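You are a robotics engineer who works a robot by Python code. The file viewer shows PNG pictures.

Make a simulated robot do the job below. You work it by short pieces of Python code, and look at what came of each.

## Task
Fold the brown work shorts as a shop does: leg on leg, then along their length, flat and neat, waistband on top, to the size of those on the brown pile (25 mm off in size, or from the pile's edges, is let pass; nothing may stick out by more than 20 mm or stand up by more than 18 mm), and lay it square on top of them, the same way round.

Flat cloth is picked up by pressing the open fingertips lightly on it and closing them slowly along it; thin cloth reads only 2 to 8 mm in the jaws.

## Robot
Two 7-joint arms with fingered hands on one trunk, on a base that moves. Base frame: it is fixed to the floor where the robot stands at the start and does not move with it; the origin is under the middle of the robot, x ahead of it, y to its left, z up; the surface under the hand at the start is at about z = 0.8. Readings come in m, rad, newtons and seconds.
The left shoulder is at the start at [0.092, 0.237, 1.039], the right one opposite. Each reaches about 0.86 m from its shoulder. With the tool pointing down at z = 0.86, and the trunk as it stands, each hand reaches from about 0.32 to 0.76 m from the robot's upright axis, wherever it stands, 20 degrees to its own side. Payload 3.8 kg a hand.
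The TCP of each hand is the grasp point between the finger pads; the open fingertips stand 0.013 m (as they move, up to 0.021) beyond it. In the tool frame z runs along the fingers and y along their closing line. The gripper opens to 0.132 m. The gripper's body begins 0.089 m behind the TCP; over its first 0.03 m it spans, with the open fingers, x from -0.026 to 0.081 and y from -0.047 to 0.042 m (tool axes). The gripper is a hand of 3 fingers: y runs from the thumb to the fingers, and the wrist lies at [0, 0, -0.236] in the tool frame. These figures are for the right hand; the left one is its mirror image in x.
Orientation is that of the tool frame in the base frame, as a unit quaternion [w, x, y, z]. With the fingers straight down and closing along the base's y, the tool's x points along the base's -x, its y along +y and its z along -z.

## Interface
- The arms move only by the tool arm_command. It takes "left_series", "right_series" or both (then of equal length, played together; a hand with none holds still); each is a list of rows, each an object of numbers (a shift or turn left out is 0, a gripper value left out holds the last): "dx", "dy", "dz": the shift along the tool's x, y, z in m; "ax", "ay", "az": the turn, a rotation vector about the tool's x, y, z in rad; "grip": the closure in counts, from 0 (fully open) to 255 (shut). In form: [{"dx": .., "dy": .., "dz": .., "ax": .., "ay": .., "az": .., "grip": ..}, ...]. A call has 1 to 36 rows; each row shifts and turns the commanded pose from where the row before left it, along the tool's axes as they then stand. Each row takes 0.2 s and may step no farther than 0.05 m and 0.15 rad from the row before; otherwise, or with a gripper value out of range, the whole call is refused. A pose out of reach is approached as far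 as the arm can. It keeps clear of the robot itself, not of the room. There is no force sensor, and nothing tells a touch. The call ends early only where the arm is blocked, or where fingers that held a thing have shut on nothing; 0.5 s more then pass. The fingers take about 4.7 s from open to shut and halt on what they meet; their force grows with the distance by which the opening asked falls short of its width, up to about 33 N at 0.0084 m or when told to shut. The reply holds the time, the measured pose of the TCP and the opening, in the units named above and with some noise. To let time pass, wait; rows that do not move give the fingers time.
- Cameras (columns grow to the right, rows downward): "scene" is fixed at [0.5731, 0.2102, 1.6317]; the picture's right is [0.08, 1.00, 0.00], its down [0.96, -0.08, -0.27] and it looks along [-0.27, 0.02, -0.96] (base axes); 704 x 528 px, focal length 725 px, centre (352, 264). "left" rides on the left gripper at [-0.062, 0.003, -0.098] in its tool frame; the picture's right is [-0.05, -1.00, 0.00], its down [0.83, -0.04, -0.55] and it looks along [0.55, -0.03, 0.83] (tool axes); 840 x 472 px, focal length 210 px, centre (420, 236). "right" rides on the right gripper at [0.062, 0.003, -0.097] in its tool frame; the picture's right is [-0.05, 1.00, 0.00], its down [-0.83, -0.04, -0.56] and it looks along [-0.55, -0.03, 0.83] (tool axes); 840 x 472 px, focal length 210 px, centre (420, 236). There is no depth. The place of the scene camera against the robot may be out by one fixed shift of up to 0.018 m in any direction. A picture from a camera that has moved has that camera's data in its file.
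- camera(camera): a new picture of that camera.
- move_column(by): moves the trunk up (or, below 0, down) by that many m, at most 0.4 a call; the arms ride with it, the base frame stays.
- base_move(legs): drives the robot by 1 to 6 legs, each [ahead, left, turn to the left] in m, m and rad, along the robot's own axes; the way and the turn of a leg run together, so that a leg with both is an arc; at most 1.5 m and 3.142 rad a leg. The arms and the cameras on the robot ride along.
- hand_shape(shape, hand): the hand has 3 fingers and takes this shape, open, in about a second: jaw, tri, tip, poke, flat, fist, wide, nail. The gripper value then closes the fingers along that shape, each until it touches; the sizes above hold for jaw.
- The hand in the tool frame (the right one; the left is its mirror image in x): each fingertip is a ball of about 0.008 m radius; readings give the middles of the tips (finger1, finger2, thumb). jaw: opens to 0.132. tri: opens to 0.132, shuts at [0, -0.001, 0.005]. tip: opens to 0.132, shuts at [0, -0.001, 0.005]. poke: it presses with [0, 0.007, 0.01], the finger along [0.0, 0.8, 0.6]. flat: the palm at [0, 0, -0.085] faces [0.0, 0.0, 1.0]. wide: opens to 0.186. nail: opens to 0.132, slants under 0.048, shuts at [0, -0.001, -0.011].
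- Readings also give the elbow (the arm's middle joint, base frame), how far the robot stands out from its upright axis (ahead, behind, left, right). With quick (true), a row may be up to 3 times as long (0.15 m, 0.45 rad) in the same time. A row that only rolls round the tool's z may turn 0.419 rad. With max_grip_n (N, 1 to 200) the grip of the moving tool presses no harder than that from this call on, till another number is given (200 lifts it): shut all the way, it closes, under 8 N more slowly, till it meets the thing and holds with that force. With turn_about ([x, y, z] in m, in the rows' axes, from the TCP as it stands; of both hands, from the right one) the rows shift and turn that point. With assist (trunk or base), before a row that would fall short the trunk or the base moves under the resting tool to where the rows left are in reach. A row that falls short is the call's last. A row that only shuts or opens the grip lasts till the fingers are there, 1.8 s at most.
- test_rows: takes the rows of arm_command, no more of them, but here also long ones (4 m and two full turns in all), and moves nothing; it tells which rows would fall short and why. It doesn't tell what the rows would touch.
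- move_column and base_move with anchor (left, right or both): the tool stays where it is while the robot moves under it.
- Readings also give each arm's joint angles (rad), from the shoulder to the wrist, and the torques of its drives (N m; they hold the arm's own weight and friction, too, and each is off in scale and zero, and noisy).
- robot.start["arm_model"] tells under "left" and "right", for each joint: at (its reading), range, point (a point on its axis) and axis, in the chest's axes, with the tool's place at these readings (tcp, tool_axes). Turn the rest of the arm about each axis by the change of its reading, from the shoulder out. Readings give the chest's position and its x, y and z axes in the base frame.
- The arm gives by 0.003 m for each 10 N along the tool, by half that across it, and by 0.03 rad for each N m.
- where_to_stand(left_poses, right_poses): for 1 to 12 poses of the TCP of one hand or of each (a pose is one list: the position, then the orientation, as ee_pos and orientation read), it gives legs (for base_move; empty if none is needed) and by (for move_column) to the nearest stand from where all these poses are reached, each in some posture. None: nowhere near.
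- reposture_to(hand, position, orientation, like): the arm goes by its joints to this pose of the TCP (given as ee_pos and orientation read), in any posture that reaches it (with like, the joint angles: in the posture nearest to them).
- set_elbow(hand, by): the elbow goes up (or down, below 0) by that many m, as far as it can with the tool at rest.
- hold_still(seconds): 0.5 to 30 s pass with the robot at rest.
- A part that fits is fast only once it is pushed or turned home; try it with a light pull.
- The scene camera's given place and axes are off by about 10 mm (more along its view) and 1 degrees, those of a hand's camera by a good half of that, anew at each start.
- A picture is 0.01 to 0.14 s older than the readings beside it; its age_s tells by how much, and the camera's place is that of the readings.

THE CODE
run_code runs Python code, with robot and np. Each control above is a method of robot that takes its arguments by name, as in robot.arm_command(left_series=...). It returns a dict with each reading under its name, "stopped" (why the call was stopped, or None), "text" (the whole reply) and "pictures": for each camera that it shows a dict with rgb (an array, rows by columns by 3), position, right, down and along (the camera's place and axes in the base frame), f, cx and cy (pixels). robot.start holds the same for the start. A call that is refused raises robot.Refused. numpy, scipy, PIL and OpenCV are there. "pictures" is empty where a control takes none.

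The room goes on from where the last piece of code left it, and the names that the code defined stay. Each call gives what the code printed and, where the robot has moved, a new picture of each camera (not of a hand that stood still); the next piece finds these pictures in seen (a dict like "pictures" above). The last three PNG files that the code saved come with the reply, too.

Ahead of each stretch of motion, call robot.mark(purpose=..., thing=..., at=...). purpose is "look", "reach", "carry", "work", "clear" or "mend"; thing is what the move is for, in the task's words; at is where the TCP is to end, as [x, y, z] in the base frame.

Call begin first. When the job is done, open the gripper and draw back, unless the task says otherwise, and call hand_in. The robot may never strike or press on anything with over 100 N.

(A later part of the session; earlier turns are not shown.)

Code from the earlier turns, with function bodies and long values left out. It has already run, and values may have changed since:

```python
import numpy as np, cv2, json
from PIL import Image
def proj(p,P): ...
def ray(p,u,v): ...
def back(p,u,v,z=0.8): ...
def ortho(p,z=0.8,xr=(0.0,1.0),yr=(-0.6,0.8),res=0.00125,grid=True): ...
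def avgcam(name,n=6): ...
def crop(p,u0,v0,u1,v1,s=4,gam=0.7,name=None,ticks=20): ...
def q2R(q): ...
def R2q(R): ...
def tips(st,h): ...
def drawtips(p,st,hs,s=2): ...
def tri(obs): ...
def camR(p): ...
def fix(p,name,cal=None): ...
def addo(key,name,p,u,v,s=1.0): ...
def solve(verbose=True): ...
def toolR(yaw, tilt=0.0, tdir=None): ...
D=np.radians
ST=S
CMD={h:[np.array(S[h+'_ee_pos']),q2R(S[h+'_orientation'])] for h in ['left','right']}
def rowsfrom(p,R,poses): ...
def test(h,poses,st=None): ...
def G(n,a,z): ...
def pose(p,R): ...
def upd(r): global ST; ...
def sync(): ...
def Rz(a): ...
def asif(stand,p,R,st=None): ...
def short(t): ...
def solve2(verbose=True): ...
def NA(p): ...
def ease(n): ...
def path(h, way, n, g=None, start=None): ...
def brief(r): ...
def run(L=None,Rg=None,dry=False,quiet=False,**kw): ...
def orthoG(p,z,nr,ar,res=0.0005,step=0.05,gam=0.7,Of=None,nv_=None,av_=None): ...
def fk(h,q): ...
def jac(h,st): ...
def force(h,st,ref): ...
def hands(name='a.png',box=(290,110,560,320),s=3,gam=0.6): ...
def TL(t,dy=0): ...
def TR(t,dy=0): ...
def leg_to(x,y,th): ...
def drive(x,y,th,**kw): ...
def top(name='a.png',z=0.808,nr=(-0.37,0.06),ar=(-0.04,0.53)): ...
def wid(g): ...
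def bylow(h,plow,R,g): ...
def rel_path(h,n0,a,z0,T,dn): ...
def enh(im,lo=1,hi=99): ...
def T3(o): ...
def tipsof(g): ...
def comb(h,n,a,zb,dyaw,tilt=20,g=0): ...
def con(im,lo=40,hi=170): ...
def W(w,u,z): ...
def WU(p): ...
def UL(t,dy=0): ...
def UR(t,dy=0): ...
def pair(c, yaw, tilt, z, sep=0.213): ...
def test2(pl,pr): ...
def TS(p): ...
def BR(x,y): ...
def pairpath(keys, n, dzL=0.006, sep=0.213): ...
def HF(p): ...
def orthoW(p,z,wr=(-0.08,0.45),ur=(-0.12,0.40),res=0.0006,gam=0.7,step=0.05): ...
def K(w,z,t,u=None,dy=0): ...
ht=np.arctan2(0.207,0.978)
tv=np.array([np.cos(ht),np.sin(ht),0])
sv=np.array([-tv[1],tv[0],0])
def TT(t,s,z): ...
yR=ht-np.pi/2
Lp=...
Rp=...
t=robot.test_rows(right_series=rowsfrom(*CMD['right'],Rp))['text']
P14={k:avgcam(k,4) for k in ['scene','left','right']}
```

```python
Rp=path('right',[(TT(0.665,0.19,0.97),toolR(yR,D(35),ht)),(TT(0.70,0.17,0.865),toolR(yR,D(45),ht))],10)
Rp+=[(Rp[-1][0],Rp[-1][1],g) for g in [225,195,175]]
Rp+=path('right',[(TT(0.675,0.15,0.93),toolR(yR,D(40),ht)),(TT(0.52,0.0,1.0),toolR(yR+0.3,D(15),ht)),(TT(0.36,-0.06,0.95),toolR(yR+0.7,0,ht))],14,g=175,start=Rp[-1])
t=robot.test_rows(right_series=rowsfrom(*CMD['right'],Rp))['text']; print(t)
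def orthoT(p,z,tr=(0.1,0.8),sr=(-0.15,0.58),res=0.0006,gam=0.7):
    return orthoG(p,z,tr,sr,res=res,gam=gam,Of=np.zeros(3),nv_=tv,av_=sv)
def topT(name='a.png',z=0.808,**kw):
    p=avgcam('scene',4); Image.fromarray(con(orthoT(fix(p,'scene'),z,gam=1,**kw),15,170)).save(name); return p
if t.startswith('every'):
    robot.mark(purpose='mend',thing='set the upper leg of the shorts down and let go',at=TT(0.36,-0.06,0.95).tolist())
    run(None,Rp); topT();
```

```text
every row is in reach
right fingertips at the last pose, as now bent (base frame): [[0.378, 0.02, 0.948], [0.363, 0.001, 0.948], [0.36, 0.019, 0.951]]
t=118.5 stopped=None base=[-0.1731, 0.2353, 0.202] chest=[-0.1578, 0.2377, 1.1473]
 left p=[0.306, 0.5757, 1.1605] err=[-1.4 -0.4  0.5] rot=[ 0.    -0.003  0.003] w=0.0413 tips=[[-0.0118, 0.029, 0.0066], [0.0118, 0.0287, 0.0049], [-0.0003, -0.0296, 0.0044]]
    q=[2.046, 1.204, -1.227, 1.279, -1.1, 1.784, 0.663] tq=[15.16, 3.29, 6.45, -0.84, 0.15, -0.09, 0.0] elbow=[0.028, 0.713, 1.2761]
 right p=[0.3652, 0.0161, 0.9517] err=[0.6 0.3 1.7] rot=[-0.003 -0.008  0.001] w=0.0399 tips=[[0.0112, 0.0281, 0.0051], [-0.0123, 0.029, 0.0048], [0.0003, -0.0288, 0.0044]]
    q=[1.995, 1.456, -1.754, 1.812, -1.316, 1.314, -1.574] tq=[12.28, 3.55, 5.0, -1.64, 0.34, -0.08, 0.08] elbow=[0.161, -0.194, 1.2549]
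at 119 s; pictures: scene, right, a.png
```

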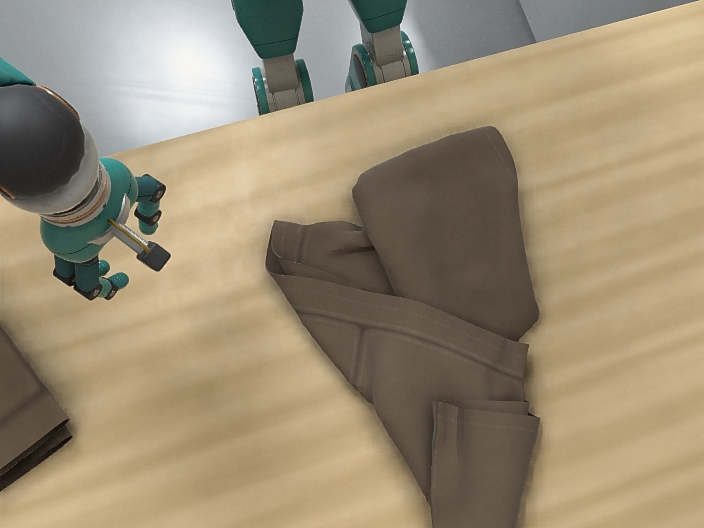

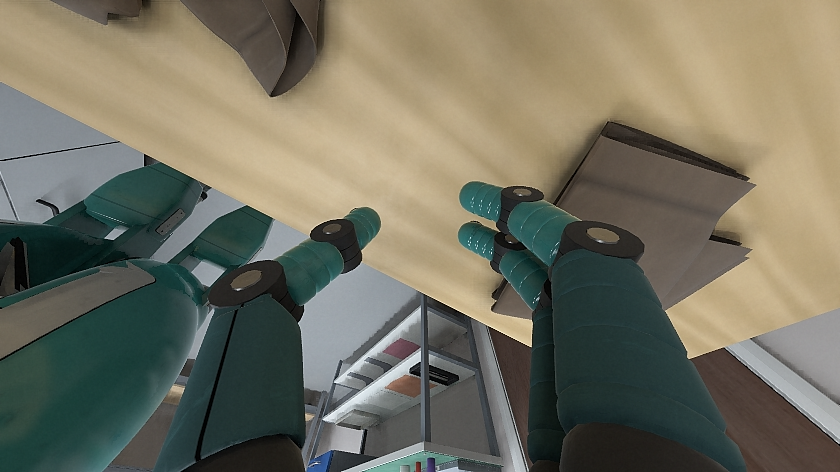

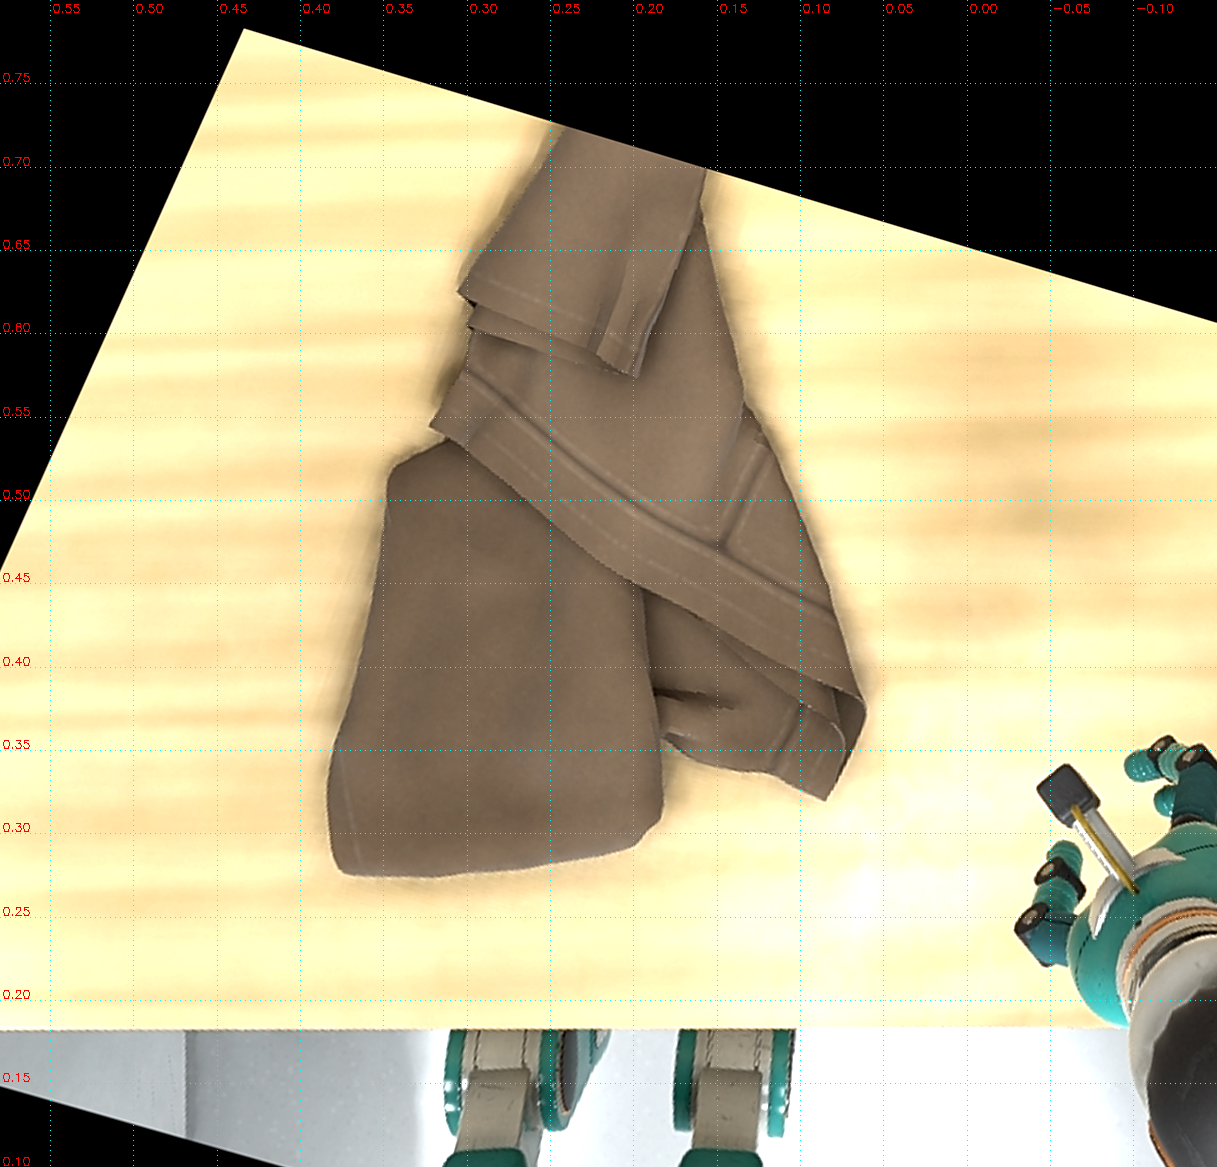

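```python
def YT(deg,tilt=0,tdir=0): return toolR(ht+D(deg),D(tilt),ht+D(tdir))
for tb,sb,hb in [(-0.045,0.13,4),(-0.04,0.11,2),(-0.03,0.12,4)]:
    stand=(*TT(tb,sb,0)[:2],ht+D(hb))
    pl=[asif(stand,TT(*p),R) for p,R in [((0.30,0.40,0.95),YT(110)),((0.296,0.361,0.815),YT(95)),((0.45,0.375,1.03),YT(95)),((0.25,0.375,0.815),YT(95)),((0.40,0.3,0.95),YT(140)),((0.58,0.18,0.83),YT(180)),((0.60,0.375,1.06),YT(95,15)),((0.25,0.375,0.82),YT(95))]]
    pr=[asif(stand,TT(*p),R) for p,R in [((0.34,0.05,0.95),YT(-90)),((0.345,0.098,0.815),YT(-115)),((0.47,-0.03,0.95),YT(-90)),((0.367,-0.03,0.815),YT(-90)),((0.367,-0.03,0.9),YT(-120)),((0.367,-0.03,0.9),YT(-150)),((0.58,-0.03,0.96),YT(-90,15)),((0.367,-0.03,0.82),YT(-90))]]
    print(tb,sb,hb,[l[:220] for l in test2(pl,pr).split('\n') if 'fingertips' not in l])
    print('   ',short(test('right',[pr[0],asif(stand,TT(0.45,0.1,0.92),YT(-150)),asif(stand,TT(0.54,0.2,0.83),YT(-210))])))
P15={k:avgcam(k,4) for k in ['scene','left','right']}; F15={k:fix(P15[k],k) for k in P15}
Image.fromarray(con(crop(P15['scene'],255,110,560,528,3,1),20,150)).save('a.png')
Image.fromarray(con(crop(P15['left'],330,120,600,300,5,1),20,170)).save('b.png')
```

```text
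-0.045 0.13 4 ['every row is in reach']
    every row is in reach
-0.04 0.11 2 ['every row is in reach']
    every row is in reach
-0.03 0.12 4 ['every row is in reach']
    every row is in reach
at 119 s; pictures: scene, a.png, b.png
```

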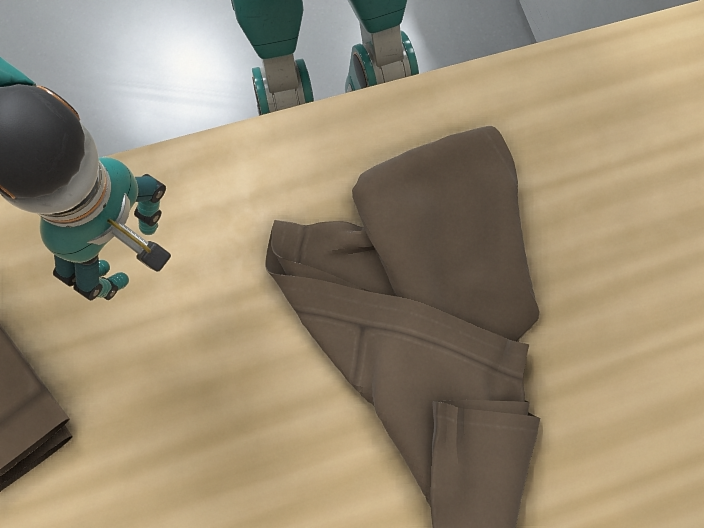

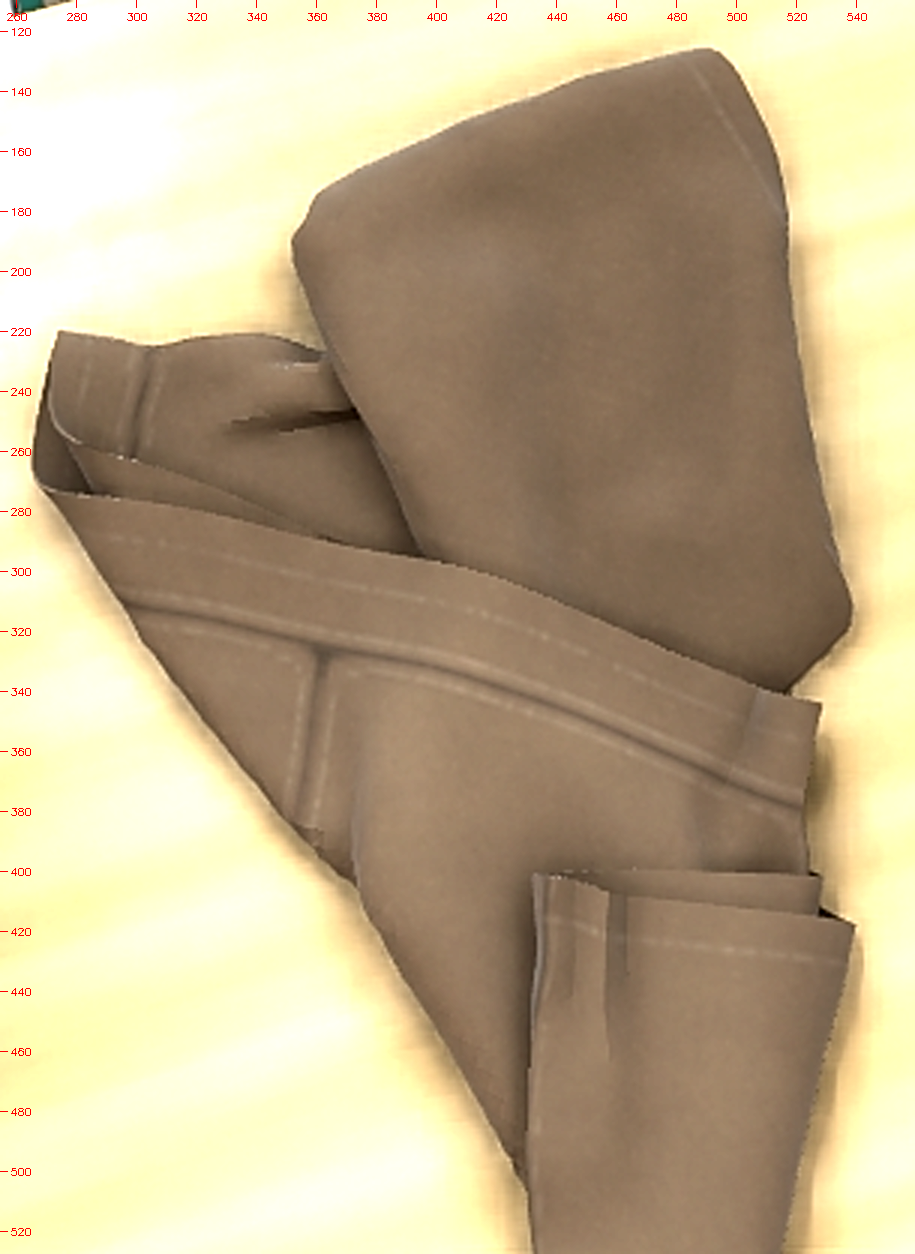

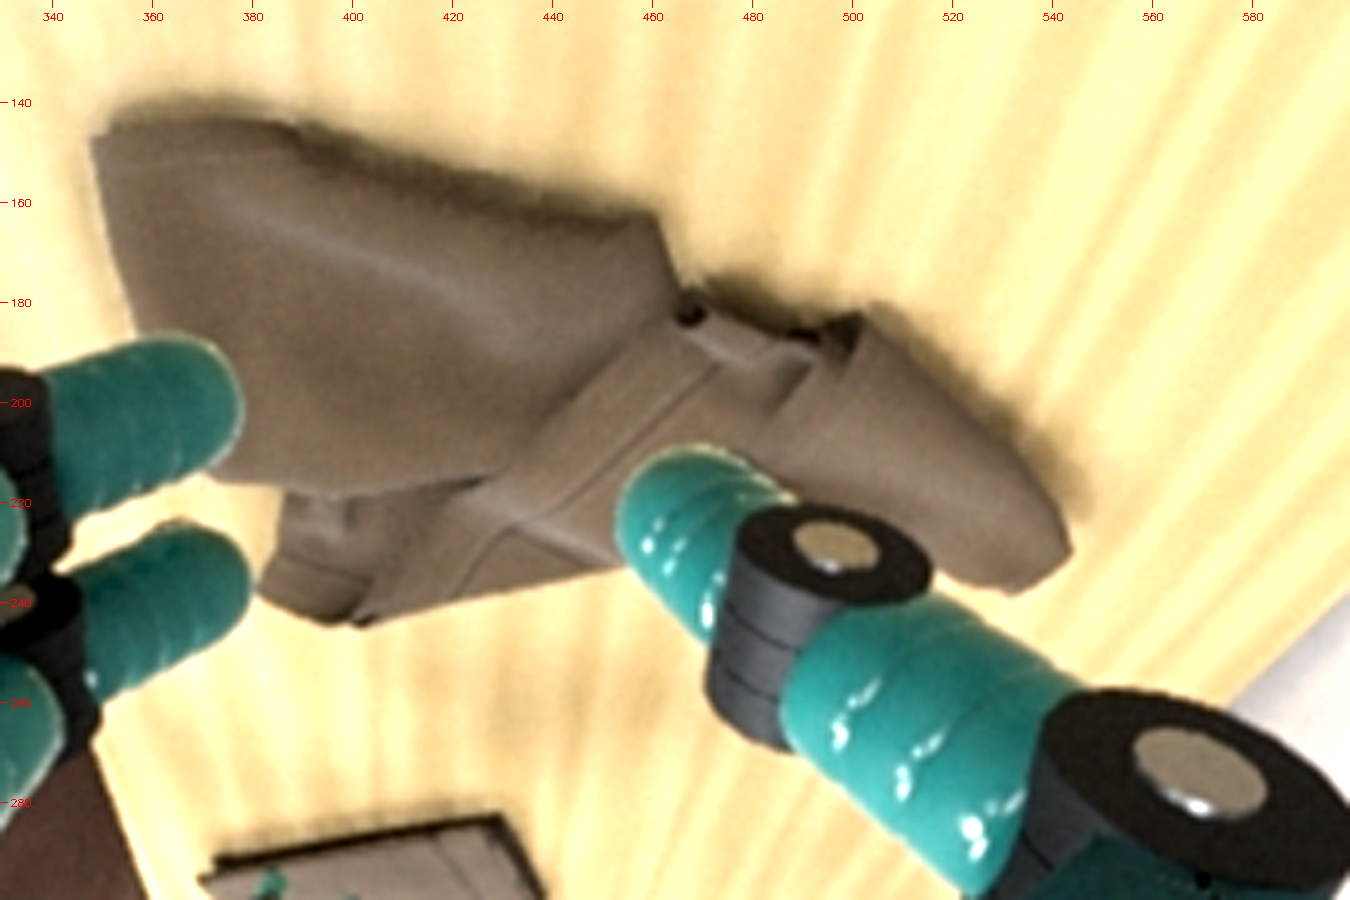

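```python
robot.mark(purpose='reach',thing='hem corner and waist corner of the lower leg of the shorts',at=TT(0.296,0.358,0.82).tolist())
drive(*TT(-0.045,0.13,0)[:2],ht+D(4)); sync()
gL=(0.297,0.355); gR=(0.342,0.100); yL_,yR_=100,-112
Lp=path('left',[(TT(0.36,0.39,1.0),YT(135)),(TT(*gL,0.87),YT(yL_))],13,g=195)
Rp=path('right',[(TT(0.37,0.03,0.93),YT(-90)),(TT(*gR,0.87),YT(yR_))],13,g=198)
t=test2(Lp,Rp); print(t)
if t.startswith('every'):
    run(Lp,Rp)
    P16={k:avgcam(k,3) for k in ['left','right']}; F16={k:fix(P16[k],k) for k in P16}
    Image.fromarray(np.hstack([orthoT(F16['left'],0.81,(0.2,0.45),(0.22,0.47),0.0004),orthoT(F16['right'],0.81,(0.25,0.5),(-0.02,0.23),0.0004)])).save('a.png')
```

```text
t=120.5 stopped=None base=[-0.0685, 0.1157, 0.282] chest=[-0.0565, 0.1216, 1.1473]
 left p=[0.3808, 0.4933, 1.1606] err=[-2.4 -0.5  0.6] rot=[ 0.002 -0.004 -0.   ] w=0.0413 tips=[[-0.0118, 0.029, 0.0066], [0.0118, 0.0287, 0.0049], [-0.0003, -0.0296, 0.0044]]
    q=[2.046, 1.204, -1.227, 1.279, -1.1, 1.784, 0.663] tq=[14.34, 3.08, 6.39, -0.71, 0.2, -0.27, -0.01] elbow=[0.095, 0.6091, 1.2759]
 right p=[0.4818, -0.0609, 0.9522] err=[-3.2 -0.8  2.2] rot=[-0.002 -0.001 -0.006] w=0.0399 tips=[[0.0112, 0.0281, 0.0051], [-0.0123, 0.029, 0.0048], [0.0003, -0.0288, 0.0044]]
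    q=[1.991, 1.452, -1.754, 1.799, -1.307, 1.319, -1.581] tq=[12.07, 2.8, 5.48, -1.5, 0.13, -0.12, 0.16] elbow=[0.2959, -0.2852, 1.255]

every row is in reach
left fingertips at the last pose, as now bent (base frame): [[0.218, 0.439, 0.864], [0.196, 0.43, 0.865], [0.229, 0.38, 0.866]]
right fingertips at the last pose, as now bent (base frame): [[0.321, 0.138, 0.864], [0.297, 0.141, 0.864], [0.319, 0.196, 0.865]]
t=123.5 stopped=None base=[-0.0682, 0.1153, 0.282] chest=[-0.0551, 0.1206, 1.147]
 left p=[0.2175, 0.4071, 0.8703] err=[ 0.4 -1.7  0.3] rot=[ 0.004  0.001 -0.005] w=0.0304 tips=[[-0.0118, 0.024, 0.0064], [0.0119, 0.0233, 0.0063], [-0.0004, -0.0246, 0.004]]
    q=[1.552, 1.293, -1.36, 2.32, -1.667, 1.37, -0.087] tq=[10.67, 5.55, 5.83, 0.2, -0.06, -0.11, -0.04] elbow=[0.0611, 0.653, 1.17]
 right p=[0.3143, 0.1672, 0.8696] err=[ 0.4 -1.5 -0.4] rot=[ 0.002 -0.     0.003] w=0.0283 tips=[[0.0125, 0.0227, 0.0056], [-0.0116, 0.0224, 0.0052], [-0.0004, -0.0229, 0.0044]]
    q=[2.044, 0.813, -1.798, 2.051, -1.489, 1.089, 0.482] tq=[13.45, 5.31, 5.37, -0.42, 0.2, -0.14, 0.09] elbow=[0.367, -0.0939, 1.2421]
at 123 s; pictures: scene, right, left, a.png
```

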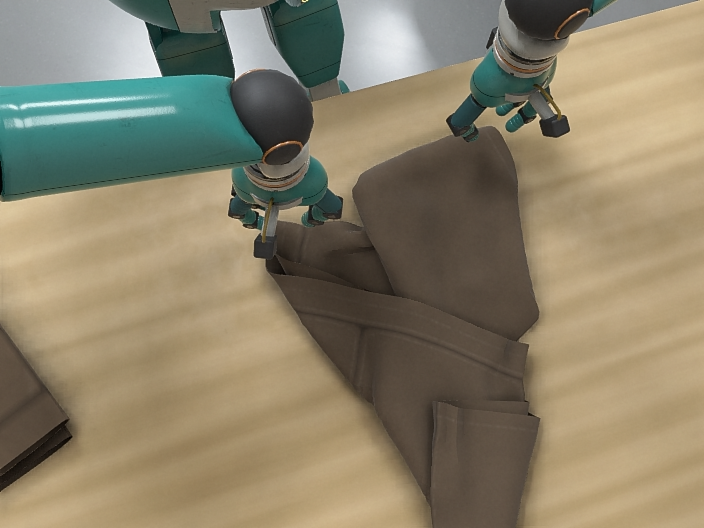

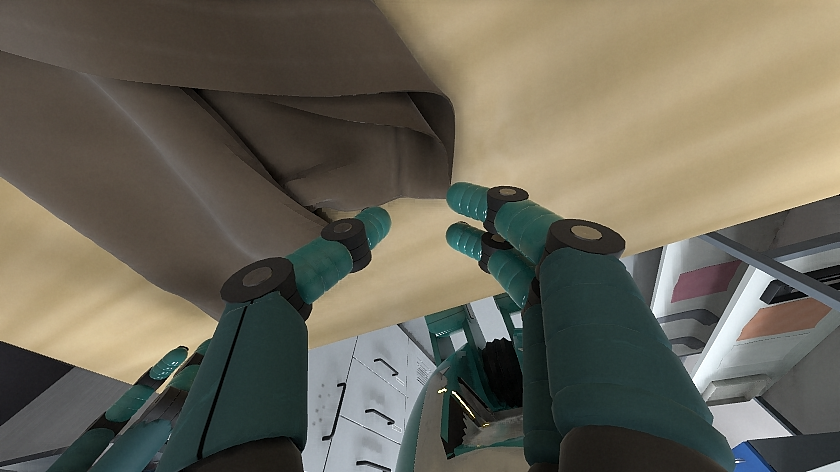

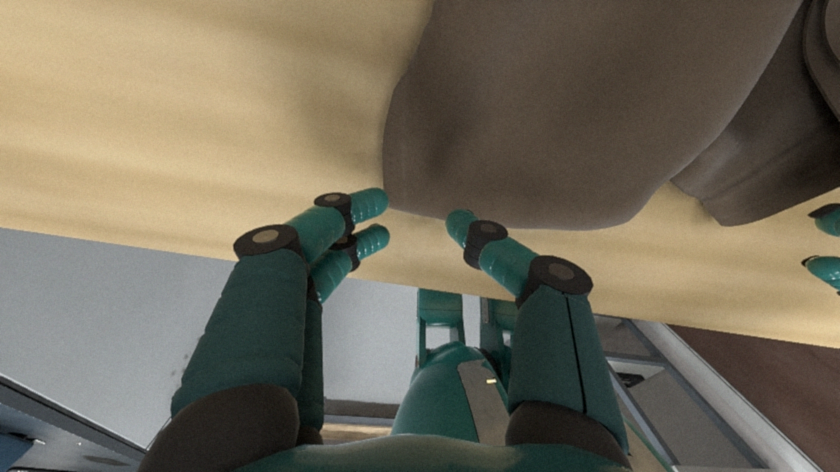

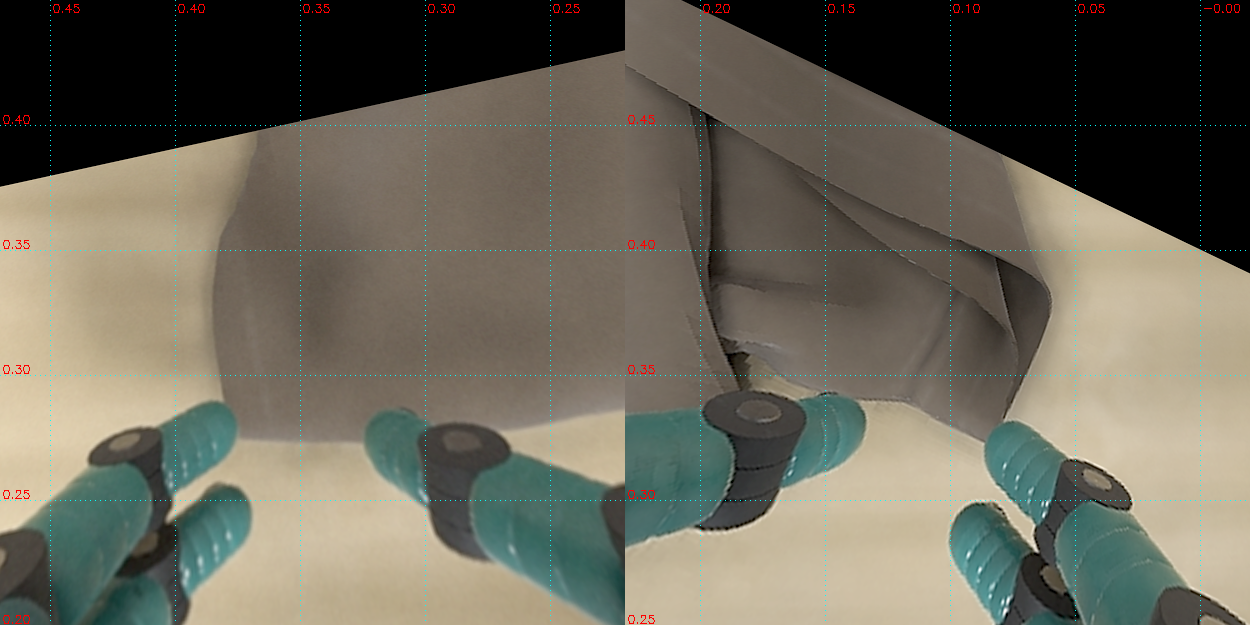

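```python
def touch(tg,z0,thr=0.0022,nrows=4,maxit=6):
    # tg: hand -> (function z -> point, R)
    z=dict(z0); ref=ST; hs=list(tg)
    a={h:path(h,[(tg[h][0](z[h]),tg[h][1])],nrows) for h in hs}
    run(a.get('left'),a.get('right'),quiet=True)
    for i in range(maxit):
        e={h:ST[h+'_ee_pos'][2]-z[h] for h in hs}
        print({h:(round(z[h],4),round(e[h],4),force(h,ST,ref)[2].round(1)) for h in hs})
        if all(v>thr for v in e.values()): break
        for h in hs:
            if e[h]<=thr: z[h]-=0.003 if e[h]<0.0012 else 0.0015
        a={h:[(tg[h][0](z[h]),tg[h][1])] for h in hs}
        run(a.get('left'),a.get('right'),quiet=True)
    return z
gL=(0.300,0.357); gR=(0.3465,0.1005)
zz=touch({'left':(lambda z:TT(*gL,z),YT(yL_)),'right':(lambda z:TT(*gR,z),YT(yR_))},{'left':0.820,'right':0.816},thr=0.002)
print(brief(ST)); hands();
```

```text
{'left': (0.82, 0.0016, np.float64(2.4)), 'right': (0.816, 0.0005, np.float64(3.5))}
{'left': (0.8185, 0.0023, np.float64(3.9)), 'right': (0.813, 0.0026, np.float64(5.2))}
t=125.4 stopped=None base=[-0.0682, 0.1153, 0.282] chest=[-0.0567, 0.1198, 1.1487]
 left p=[0.2214, 0.4087, 0.8208] err=[ 1.8 -2.7  2.3] rot=[-0.001 -0.004 -0.003] w=0.0304 tips=[[-0.0118, 0.024, 0.0064], [0.0119, 0.0233, 0.0063], [-0.0003, -0.023, 0.0046]]
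    q=[1.464, 1.239, -1.436, 2.257, -1.803, 1.29, -0.093] tq=[8.53, 5.44, 3.99, 0.86, 0.03, -0.02, -0.03] elbow=[0.066, 0.65, 1.1449]
 right p=[0.3186, 0.169, 0.8156] err=[ 0.4 -1.1  2.6] rot=[0.    0.    0.005] w=0.0304 tips=[[0.0118, 0.023, 0.0052], [-0.012, 0.0237, 0.0056], [-0.0004, -0.0229, 0.0044]]
    q=[1.95, 0.738, -1.866, 1.979, -1.599, 1.016, 0.499] tq=[12.16, 3.86, 3.63, -0.12, 0.27, -0.4, 0.13] elbow=[0.372, -0.079, 1.209]
at 125 s; pictures: scene, right, left, a.png
```

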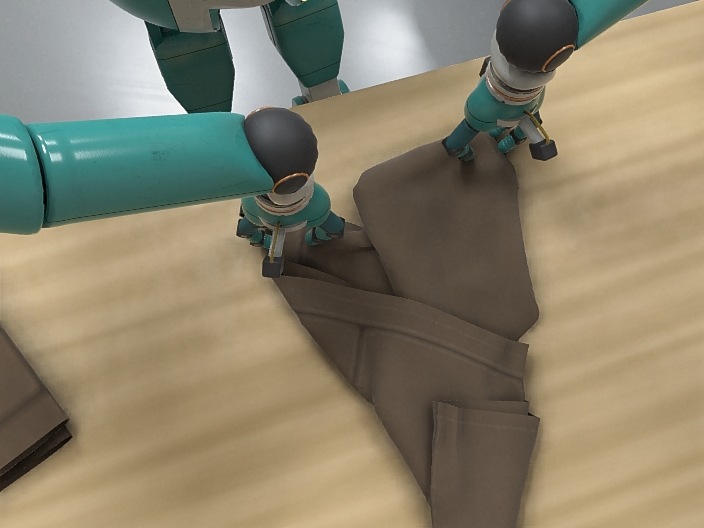

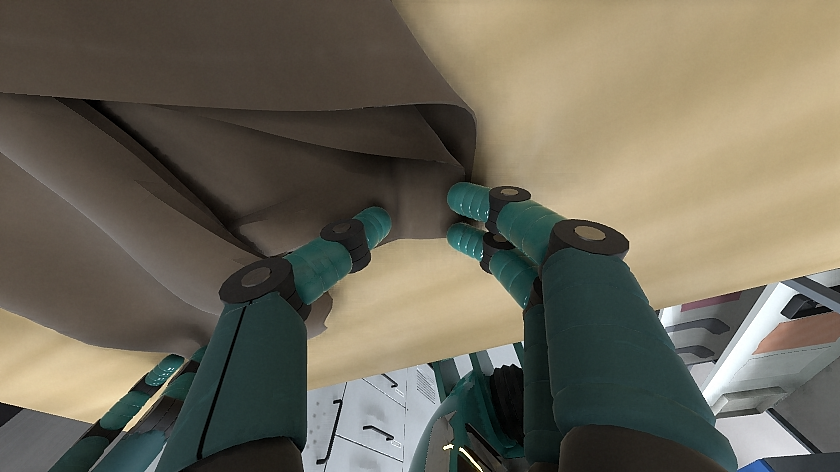

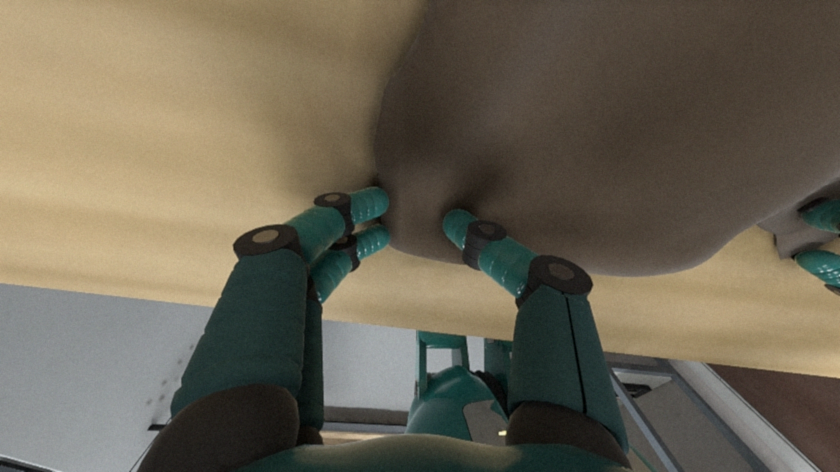

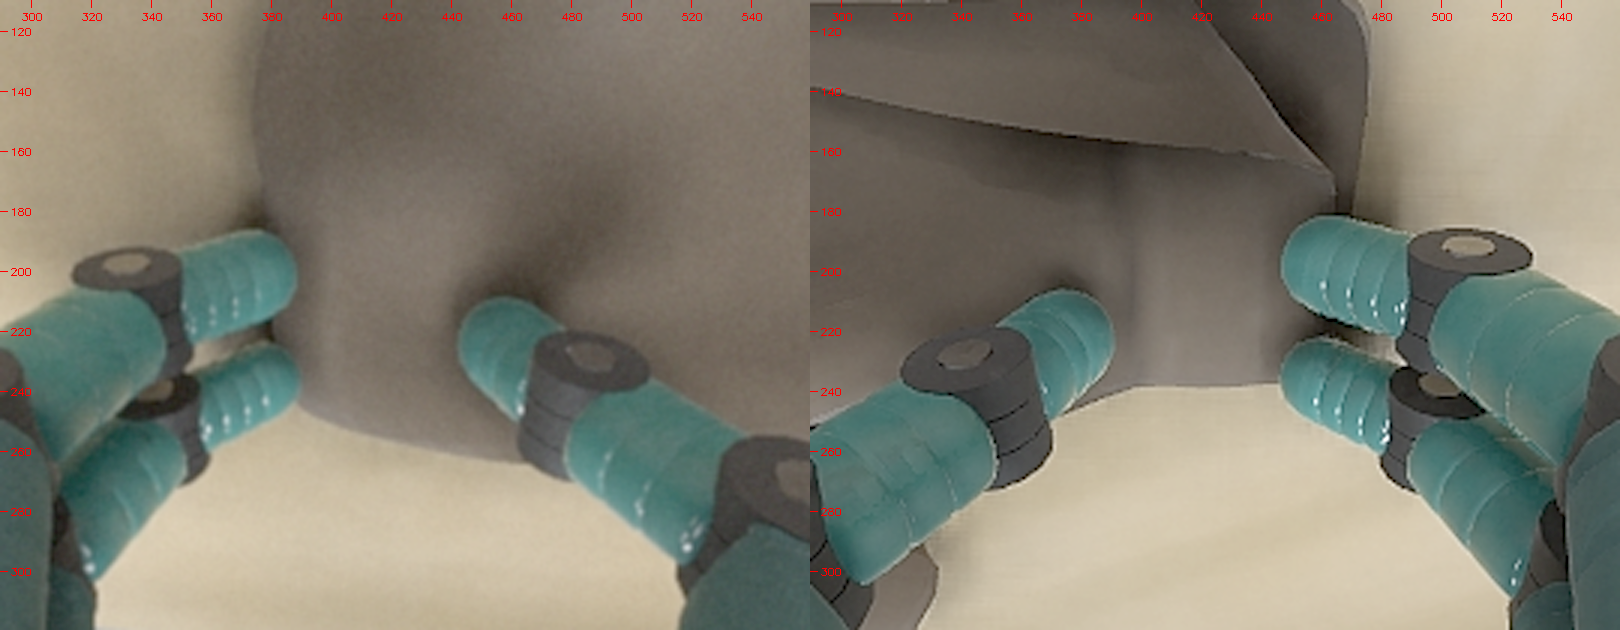

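```python
import inspect
topT('a.png')
hands('b.png')
p=avgcam('scene',4)
from PIL import Image
Image.fromarray(p['rgb'].astype(np.uint8)).resize((1408,1056),Image.LANCZOS).save('c.png')
```

```text
at 125 s; pictures: a.png, b.png, c.png
```

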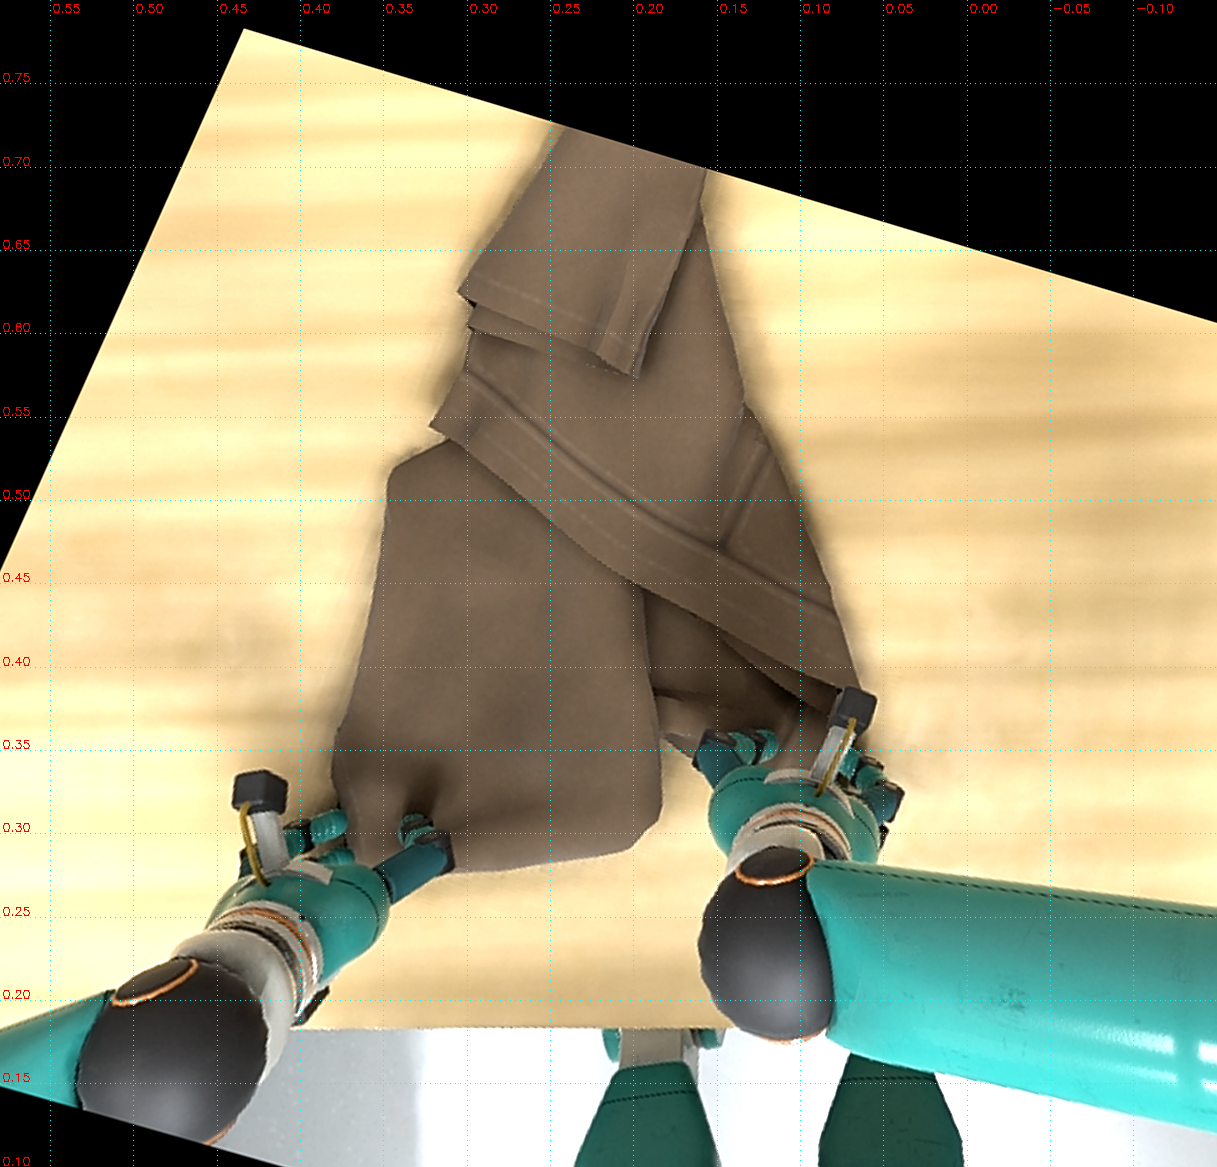

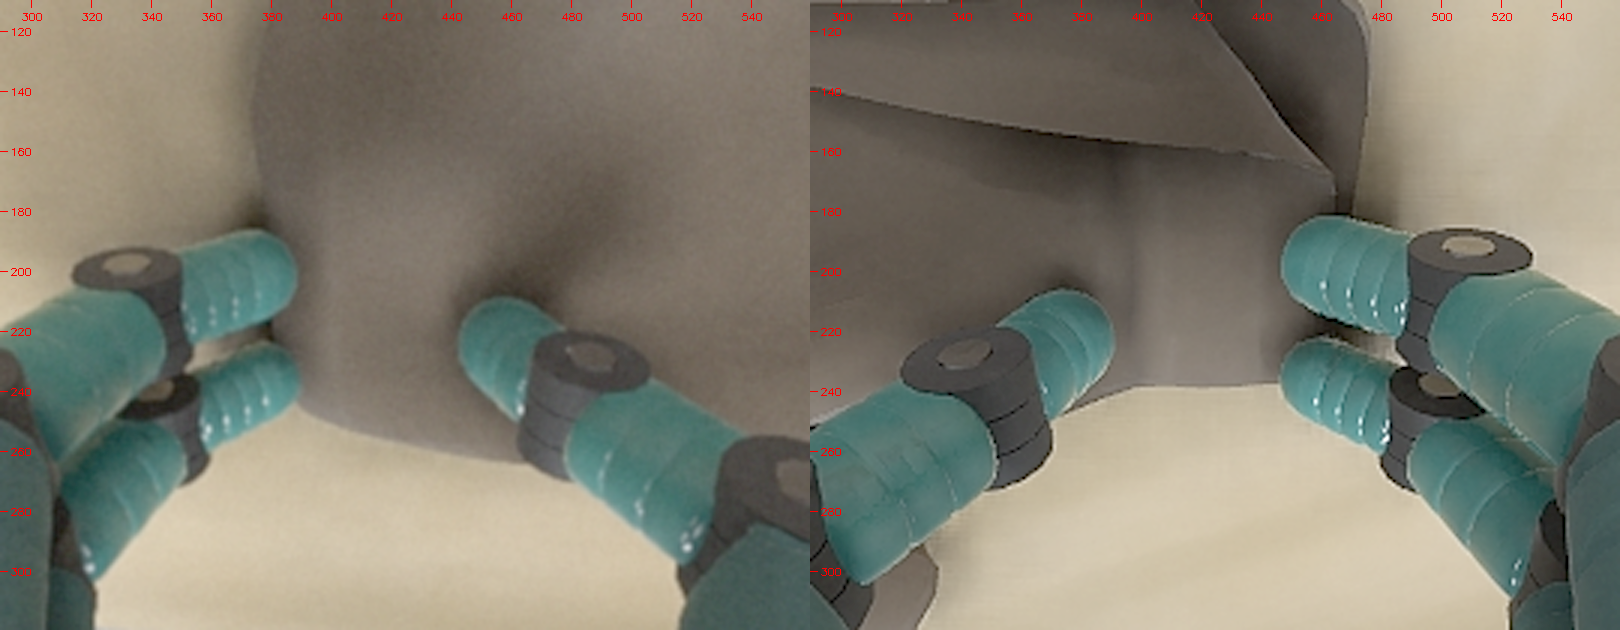

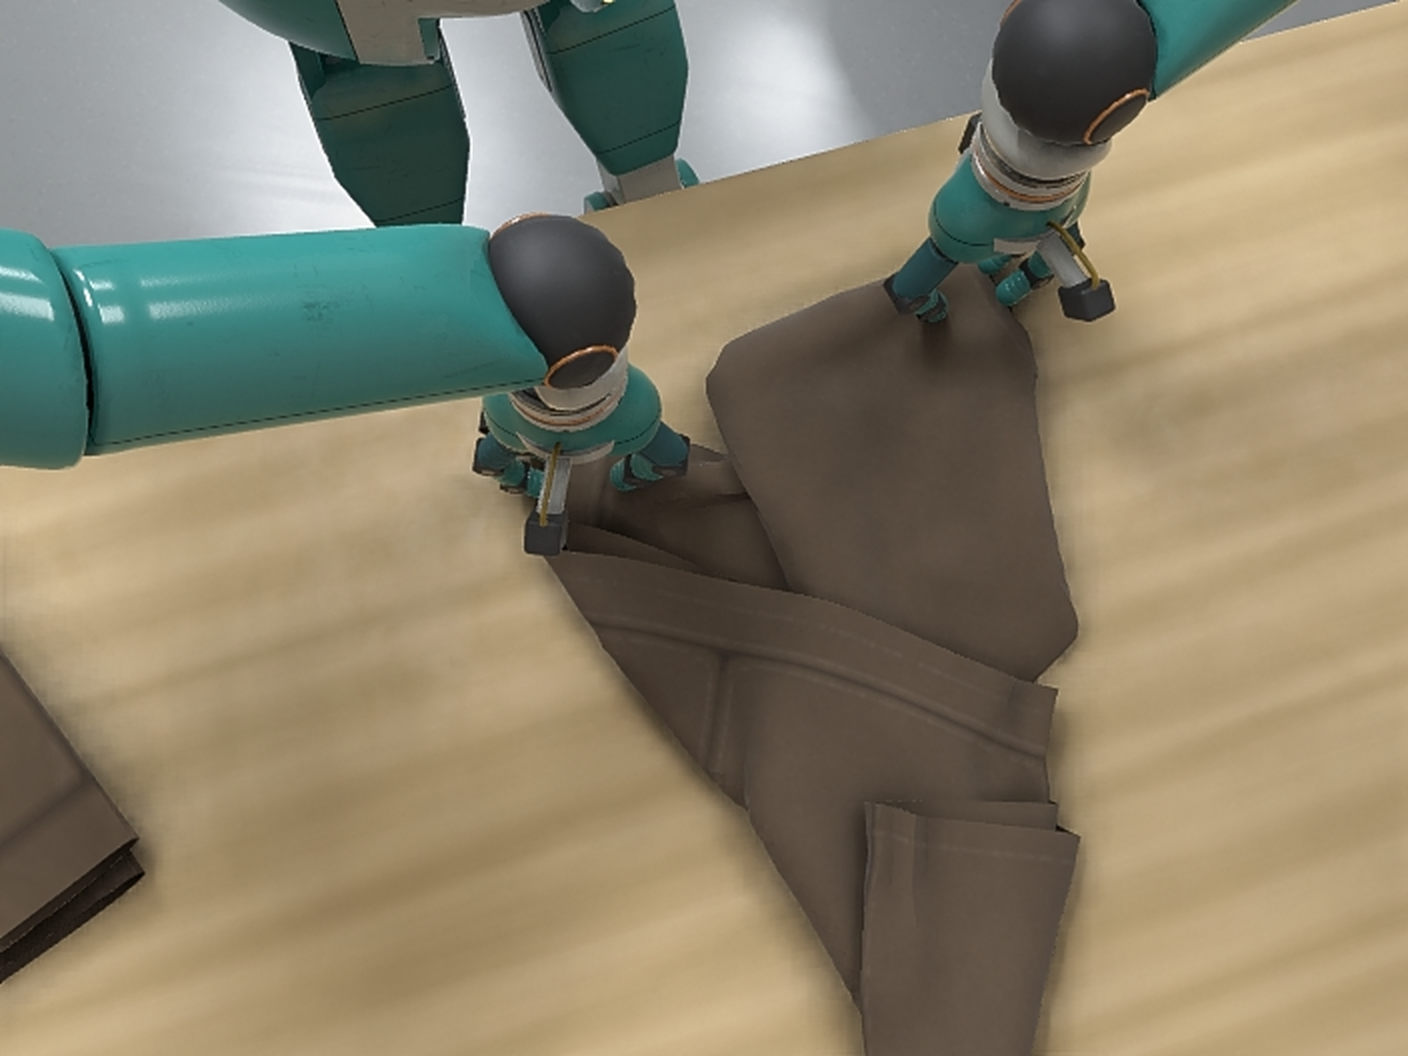

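```python
import dis
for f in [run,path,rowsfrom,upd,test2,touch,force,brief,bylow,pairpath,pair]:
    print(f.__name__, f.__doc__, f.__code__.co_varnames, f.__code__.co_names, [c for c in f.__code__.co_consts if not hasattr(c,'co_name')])
x=path('left',[(TT(0.3,0.357,0.9),YT(100))],3,g=255)
print(x)
print(ST.keys())
```

```text
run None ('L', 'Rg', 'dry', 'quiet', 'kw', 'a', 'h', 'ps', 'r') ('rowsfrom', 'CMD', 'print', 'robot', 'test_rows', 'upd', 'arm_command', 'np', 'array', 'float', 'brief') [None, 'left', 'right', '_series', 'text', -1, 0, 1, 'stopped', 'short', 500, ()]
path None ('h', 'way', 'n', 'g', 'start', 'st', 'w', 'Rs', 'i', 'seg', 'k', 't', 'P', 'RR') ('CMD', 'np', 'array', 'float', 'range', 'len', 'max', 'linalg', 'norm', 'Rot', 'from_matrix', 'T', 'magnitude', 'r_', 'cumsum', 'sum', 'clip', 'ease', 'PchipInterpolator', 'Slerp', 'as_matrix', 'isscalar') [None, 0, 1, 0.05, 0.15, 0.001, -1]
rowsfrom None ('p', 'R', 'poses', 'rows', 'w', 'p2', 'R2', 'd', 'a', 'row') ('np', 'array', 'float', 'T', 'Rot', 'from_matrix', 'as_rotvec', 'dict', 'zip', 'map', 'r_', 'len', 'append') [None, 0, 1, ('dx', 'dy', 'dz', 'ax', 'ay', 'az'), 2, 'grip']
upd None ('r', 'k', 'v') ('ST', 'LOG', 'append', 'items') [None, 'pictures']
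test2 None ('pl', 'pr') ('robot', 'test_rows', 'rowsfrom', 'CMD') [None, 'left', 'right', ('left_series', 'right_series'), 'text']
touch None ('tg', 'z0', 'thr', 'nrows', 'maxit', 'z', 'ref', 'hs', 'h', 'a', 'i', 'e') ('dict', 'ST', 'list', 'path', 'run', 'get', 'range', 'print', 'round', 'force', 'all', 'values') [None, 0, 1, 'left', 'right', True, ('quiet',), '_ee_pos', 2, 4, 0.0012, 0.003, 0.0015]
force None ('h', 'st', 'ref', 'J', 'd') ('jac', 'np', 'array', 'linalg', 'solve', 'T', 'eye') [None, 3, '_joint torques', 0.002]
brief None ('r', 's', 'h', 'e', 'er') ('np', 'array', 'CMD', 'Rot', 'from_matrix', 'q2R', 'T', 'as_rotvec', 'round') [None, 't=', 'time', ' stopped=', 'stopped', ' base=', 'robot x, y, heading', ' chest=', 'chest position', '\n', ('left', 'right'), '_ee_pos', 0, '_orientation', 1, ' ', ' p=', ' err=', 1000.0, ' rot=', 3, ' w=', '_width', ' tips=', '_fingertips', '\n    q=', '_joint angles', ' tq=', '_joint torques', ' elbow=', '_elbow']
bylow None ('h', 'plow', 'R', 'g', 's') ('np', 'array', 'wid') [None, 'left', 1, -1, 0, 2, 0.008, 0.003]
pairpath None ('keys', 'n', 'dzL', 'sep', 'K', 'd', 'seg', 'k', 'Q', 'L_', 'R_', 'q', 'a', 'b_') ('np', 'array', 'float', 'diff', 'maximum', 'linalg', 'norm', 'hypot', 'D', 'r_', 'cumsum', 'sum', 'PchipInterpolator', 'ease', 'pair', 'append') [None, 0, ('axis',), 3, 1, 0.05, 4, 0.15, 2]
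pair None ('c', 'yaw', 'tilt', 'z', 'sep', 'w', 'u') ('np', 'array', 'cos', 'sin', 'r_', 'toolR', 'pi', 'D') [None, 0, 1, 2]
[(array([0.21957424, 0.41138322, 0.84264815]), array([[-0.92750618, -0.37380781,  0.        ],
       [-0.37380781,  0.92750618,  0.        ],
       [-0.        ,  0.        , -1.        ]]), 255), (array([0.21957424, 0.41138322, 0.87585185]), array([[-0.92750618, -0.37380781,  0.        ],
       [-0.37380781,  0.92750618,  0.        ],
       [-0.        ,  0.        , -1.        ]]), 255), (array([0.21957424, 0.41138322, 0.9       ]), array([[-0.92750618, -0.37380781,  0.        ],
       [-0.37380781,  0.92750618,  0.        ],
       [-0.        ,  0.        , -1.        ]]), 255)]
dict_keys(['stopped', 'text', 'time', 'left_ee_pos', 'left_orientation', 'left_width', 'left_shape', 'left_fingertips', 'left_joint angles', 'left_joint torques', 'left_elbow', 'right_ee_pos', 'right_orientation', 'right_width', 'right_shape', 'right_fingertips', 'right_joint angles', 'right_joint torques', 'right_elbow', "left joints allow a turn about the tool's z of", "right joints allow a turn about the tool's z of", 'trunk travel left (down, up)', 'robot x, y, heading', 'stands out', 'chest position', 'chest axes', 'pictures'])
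at 125 s; pictures: none, as the robot has not moved
```

```python
robot.mark(purpose="mend", thing="brown work shorts", at=[float(v) for v in CMD['left'][0]])
n=8
gl=np.linspace(195,255,7)[1:].tolist()+[255]*2
gr=np.linspace(198,255,7)[1:].tolist()+[255]*2
L=[(CMD['left'][0].copy(),CMD['left'][1].copy(),int(round(g))) for g in gl]
Rg=[(CMD['right'][0].copy(),CMD['right'][1].copy(),int(round(g))) for g in gr]
r=run(L,Rg,max_grip_n=14)
hands('b.png')
```

```text
t=128.0 stopped=None base=[-0.0682, 0.1153, 0.282] chest=[-0.0564, 0.1199, 1.1485]
 left p=[0.2211, 0.4098, 0.8203] err=[ 1.5 -1.6  1.8] rot=[ 0.004 -0.001 -0.003] w=0.0098 tips=[[-0.0116, 0.0088, 0.0043], [0.012, 0.0088, 0.0038], [0.0001, -0.0071, -0.0002]]
    q=[1.464, 1.236, -1.438, 2.257, -1.805, 1.295, -0.089] tq=[9.63, 5.0, 4.49, 1.22, 0.19, -0.16, 0.0] elbow=[0.067, 0.6489, 1.1448]
 right p=[0.3184, 0.1688, 0.8149] err=[ 0.2 -1.3  1.9] rot=[0.    0.    0.007] w=0.0053 tips=[[0.0128, 0.0073, 0.0046], [-0.0118, 0.0078, 0.0042], [-0.0011, -0.006, 0.0007]]
    q=[1.948, 0.74, -1.868, 1.981, -1.6, 1.014, 0.499] tq=[13.13, 4.41, 4.53, -0.24, 0.15, -0.35, 0.12] elbow=[0.372, -0.08, 1.209]
at 128 s; pictures: scene, right, left, b.png
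```

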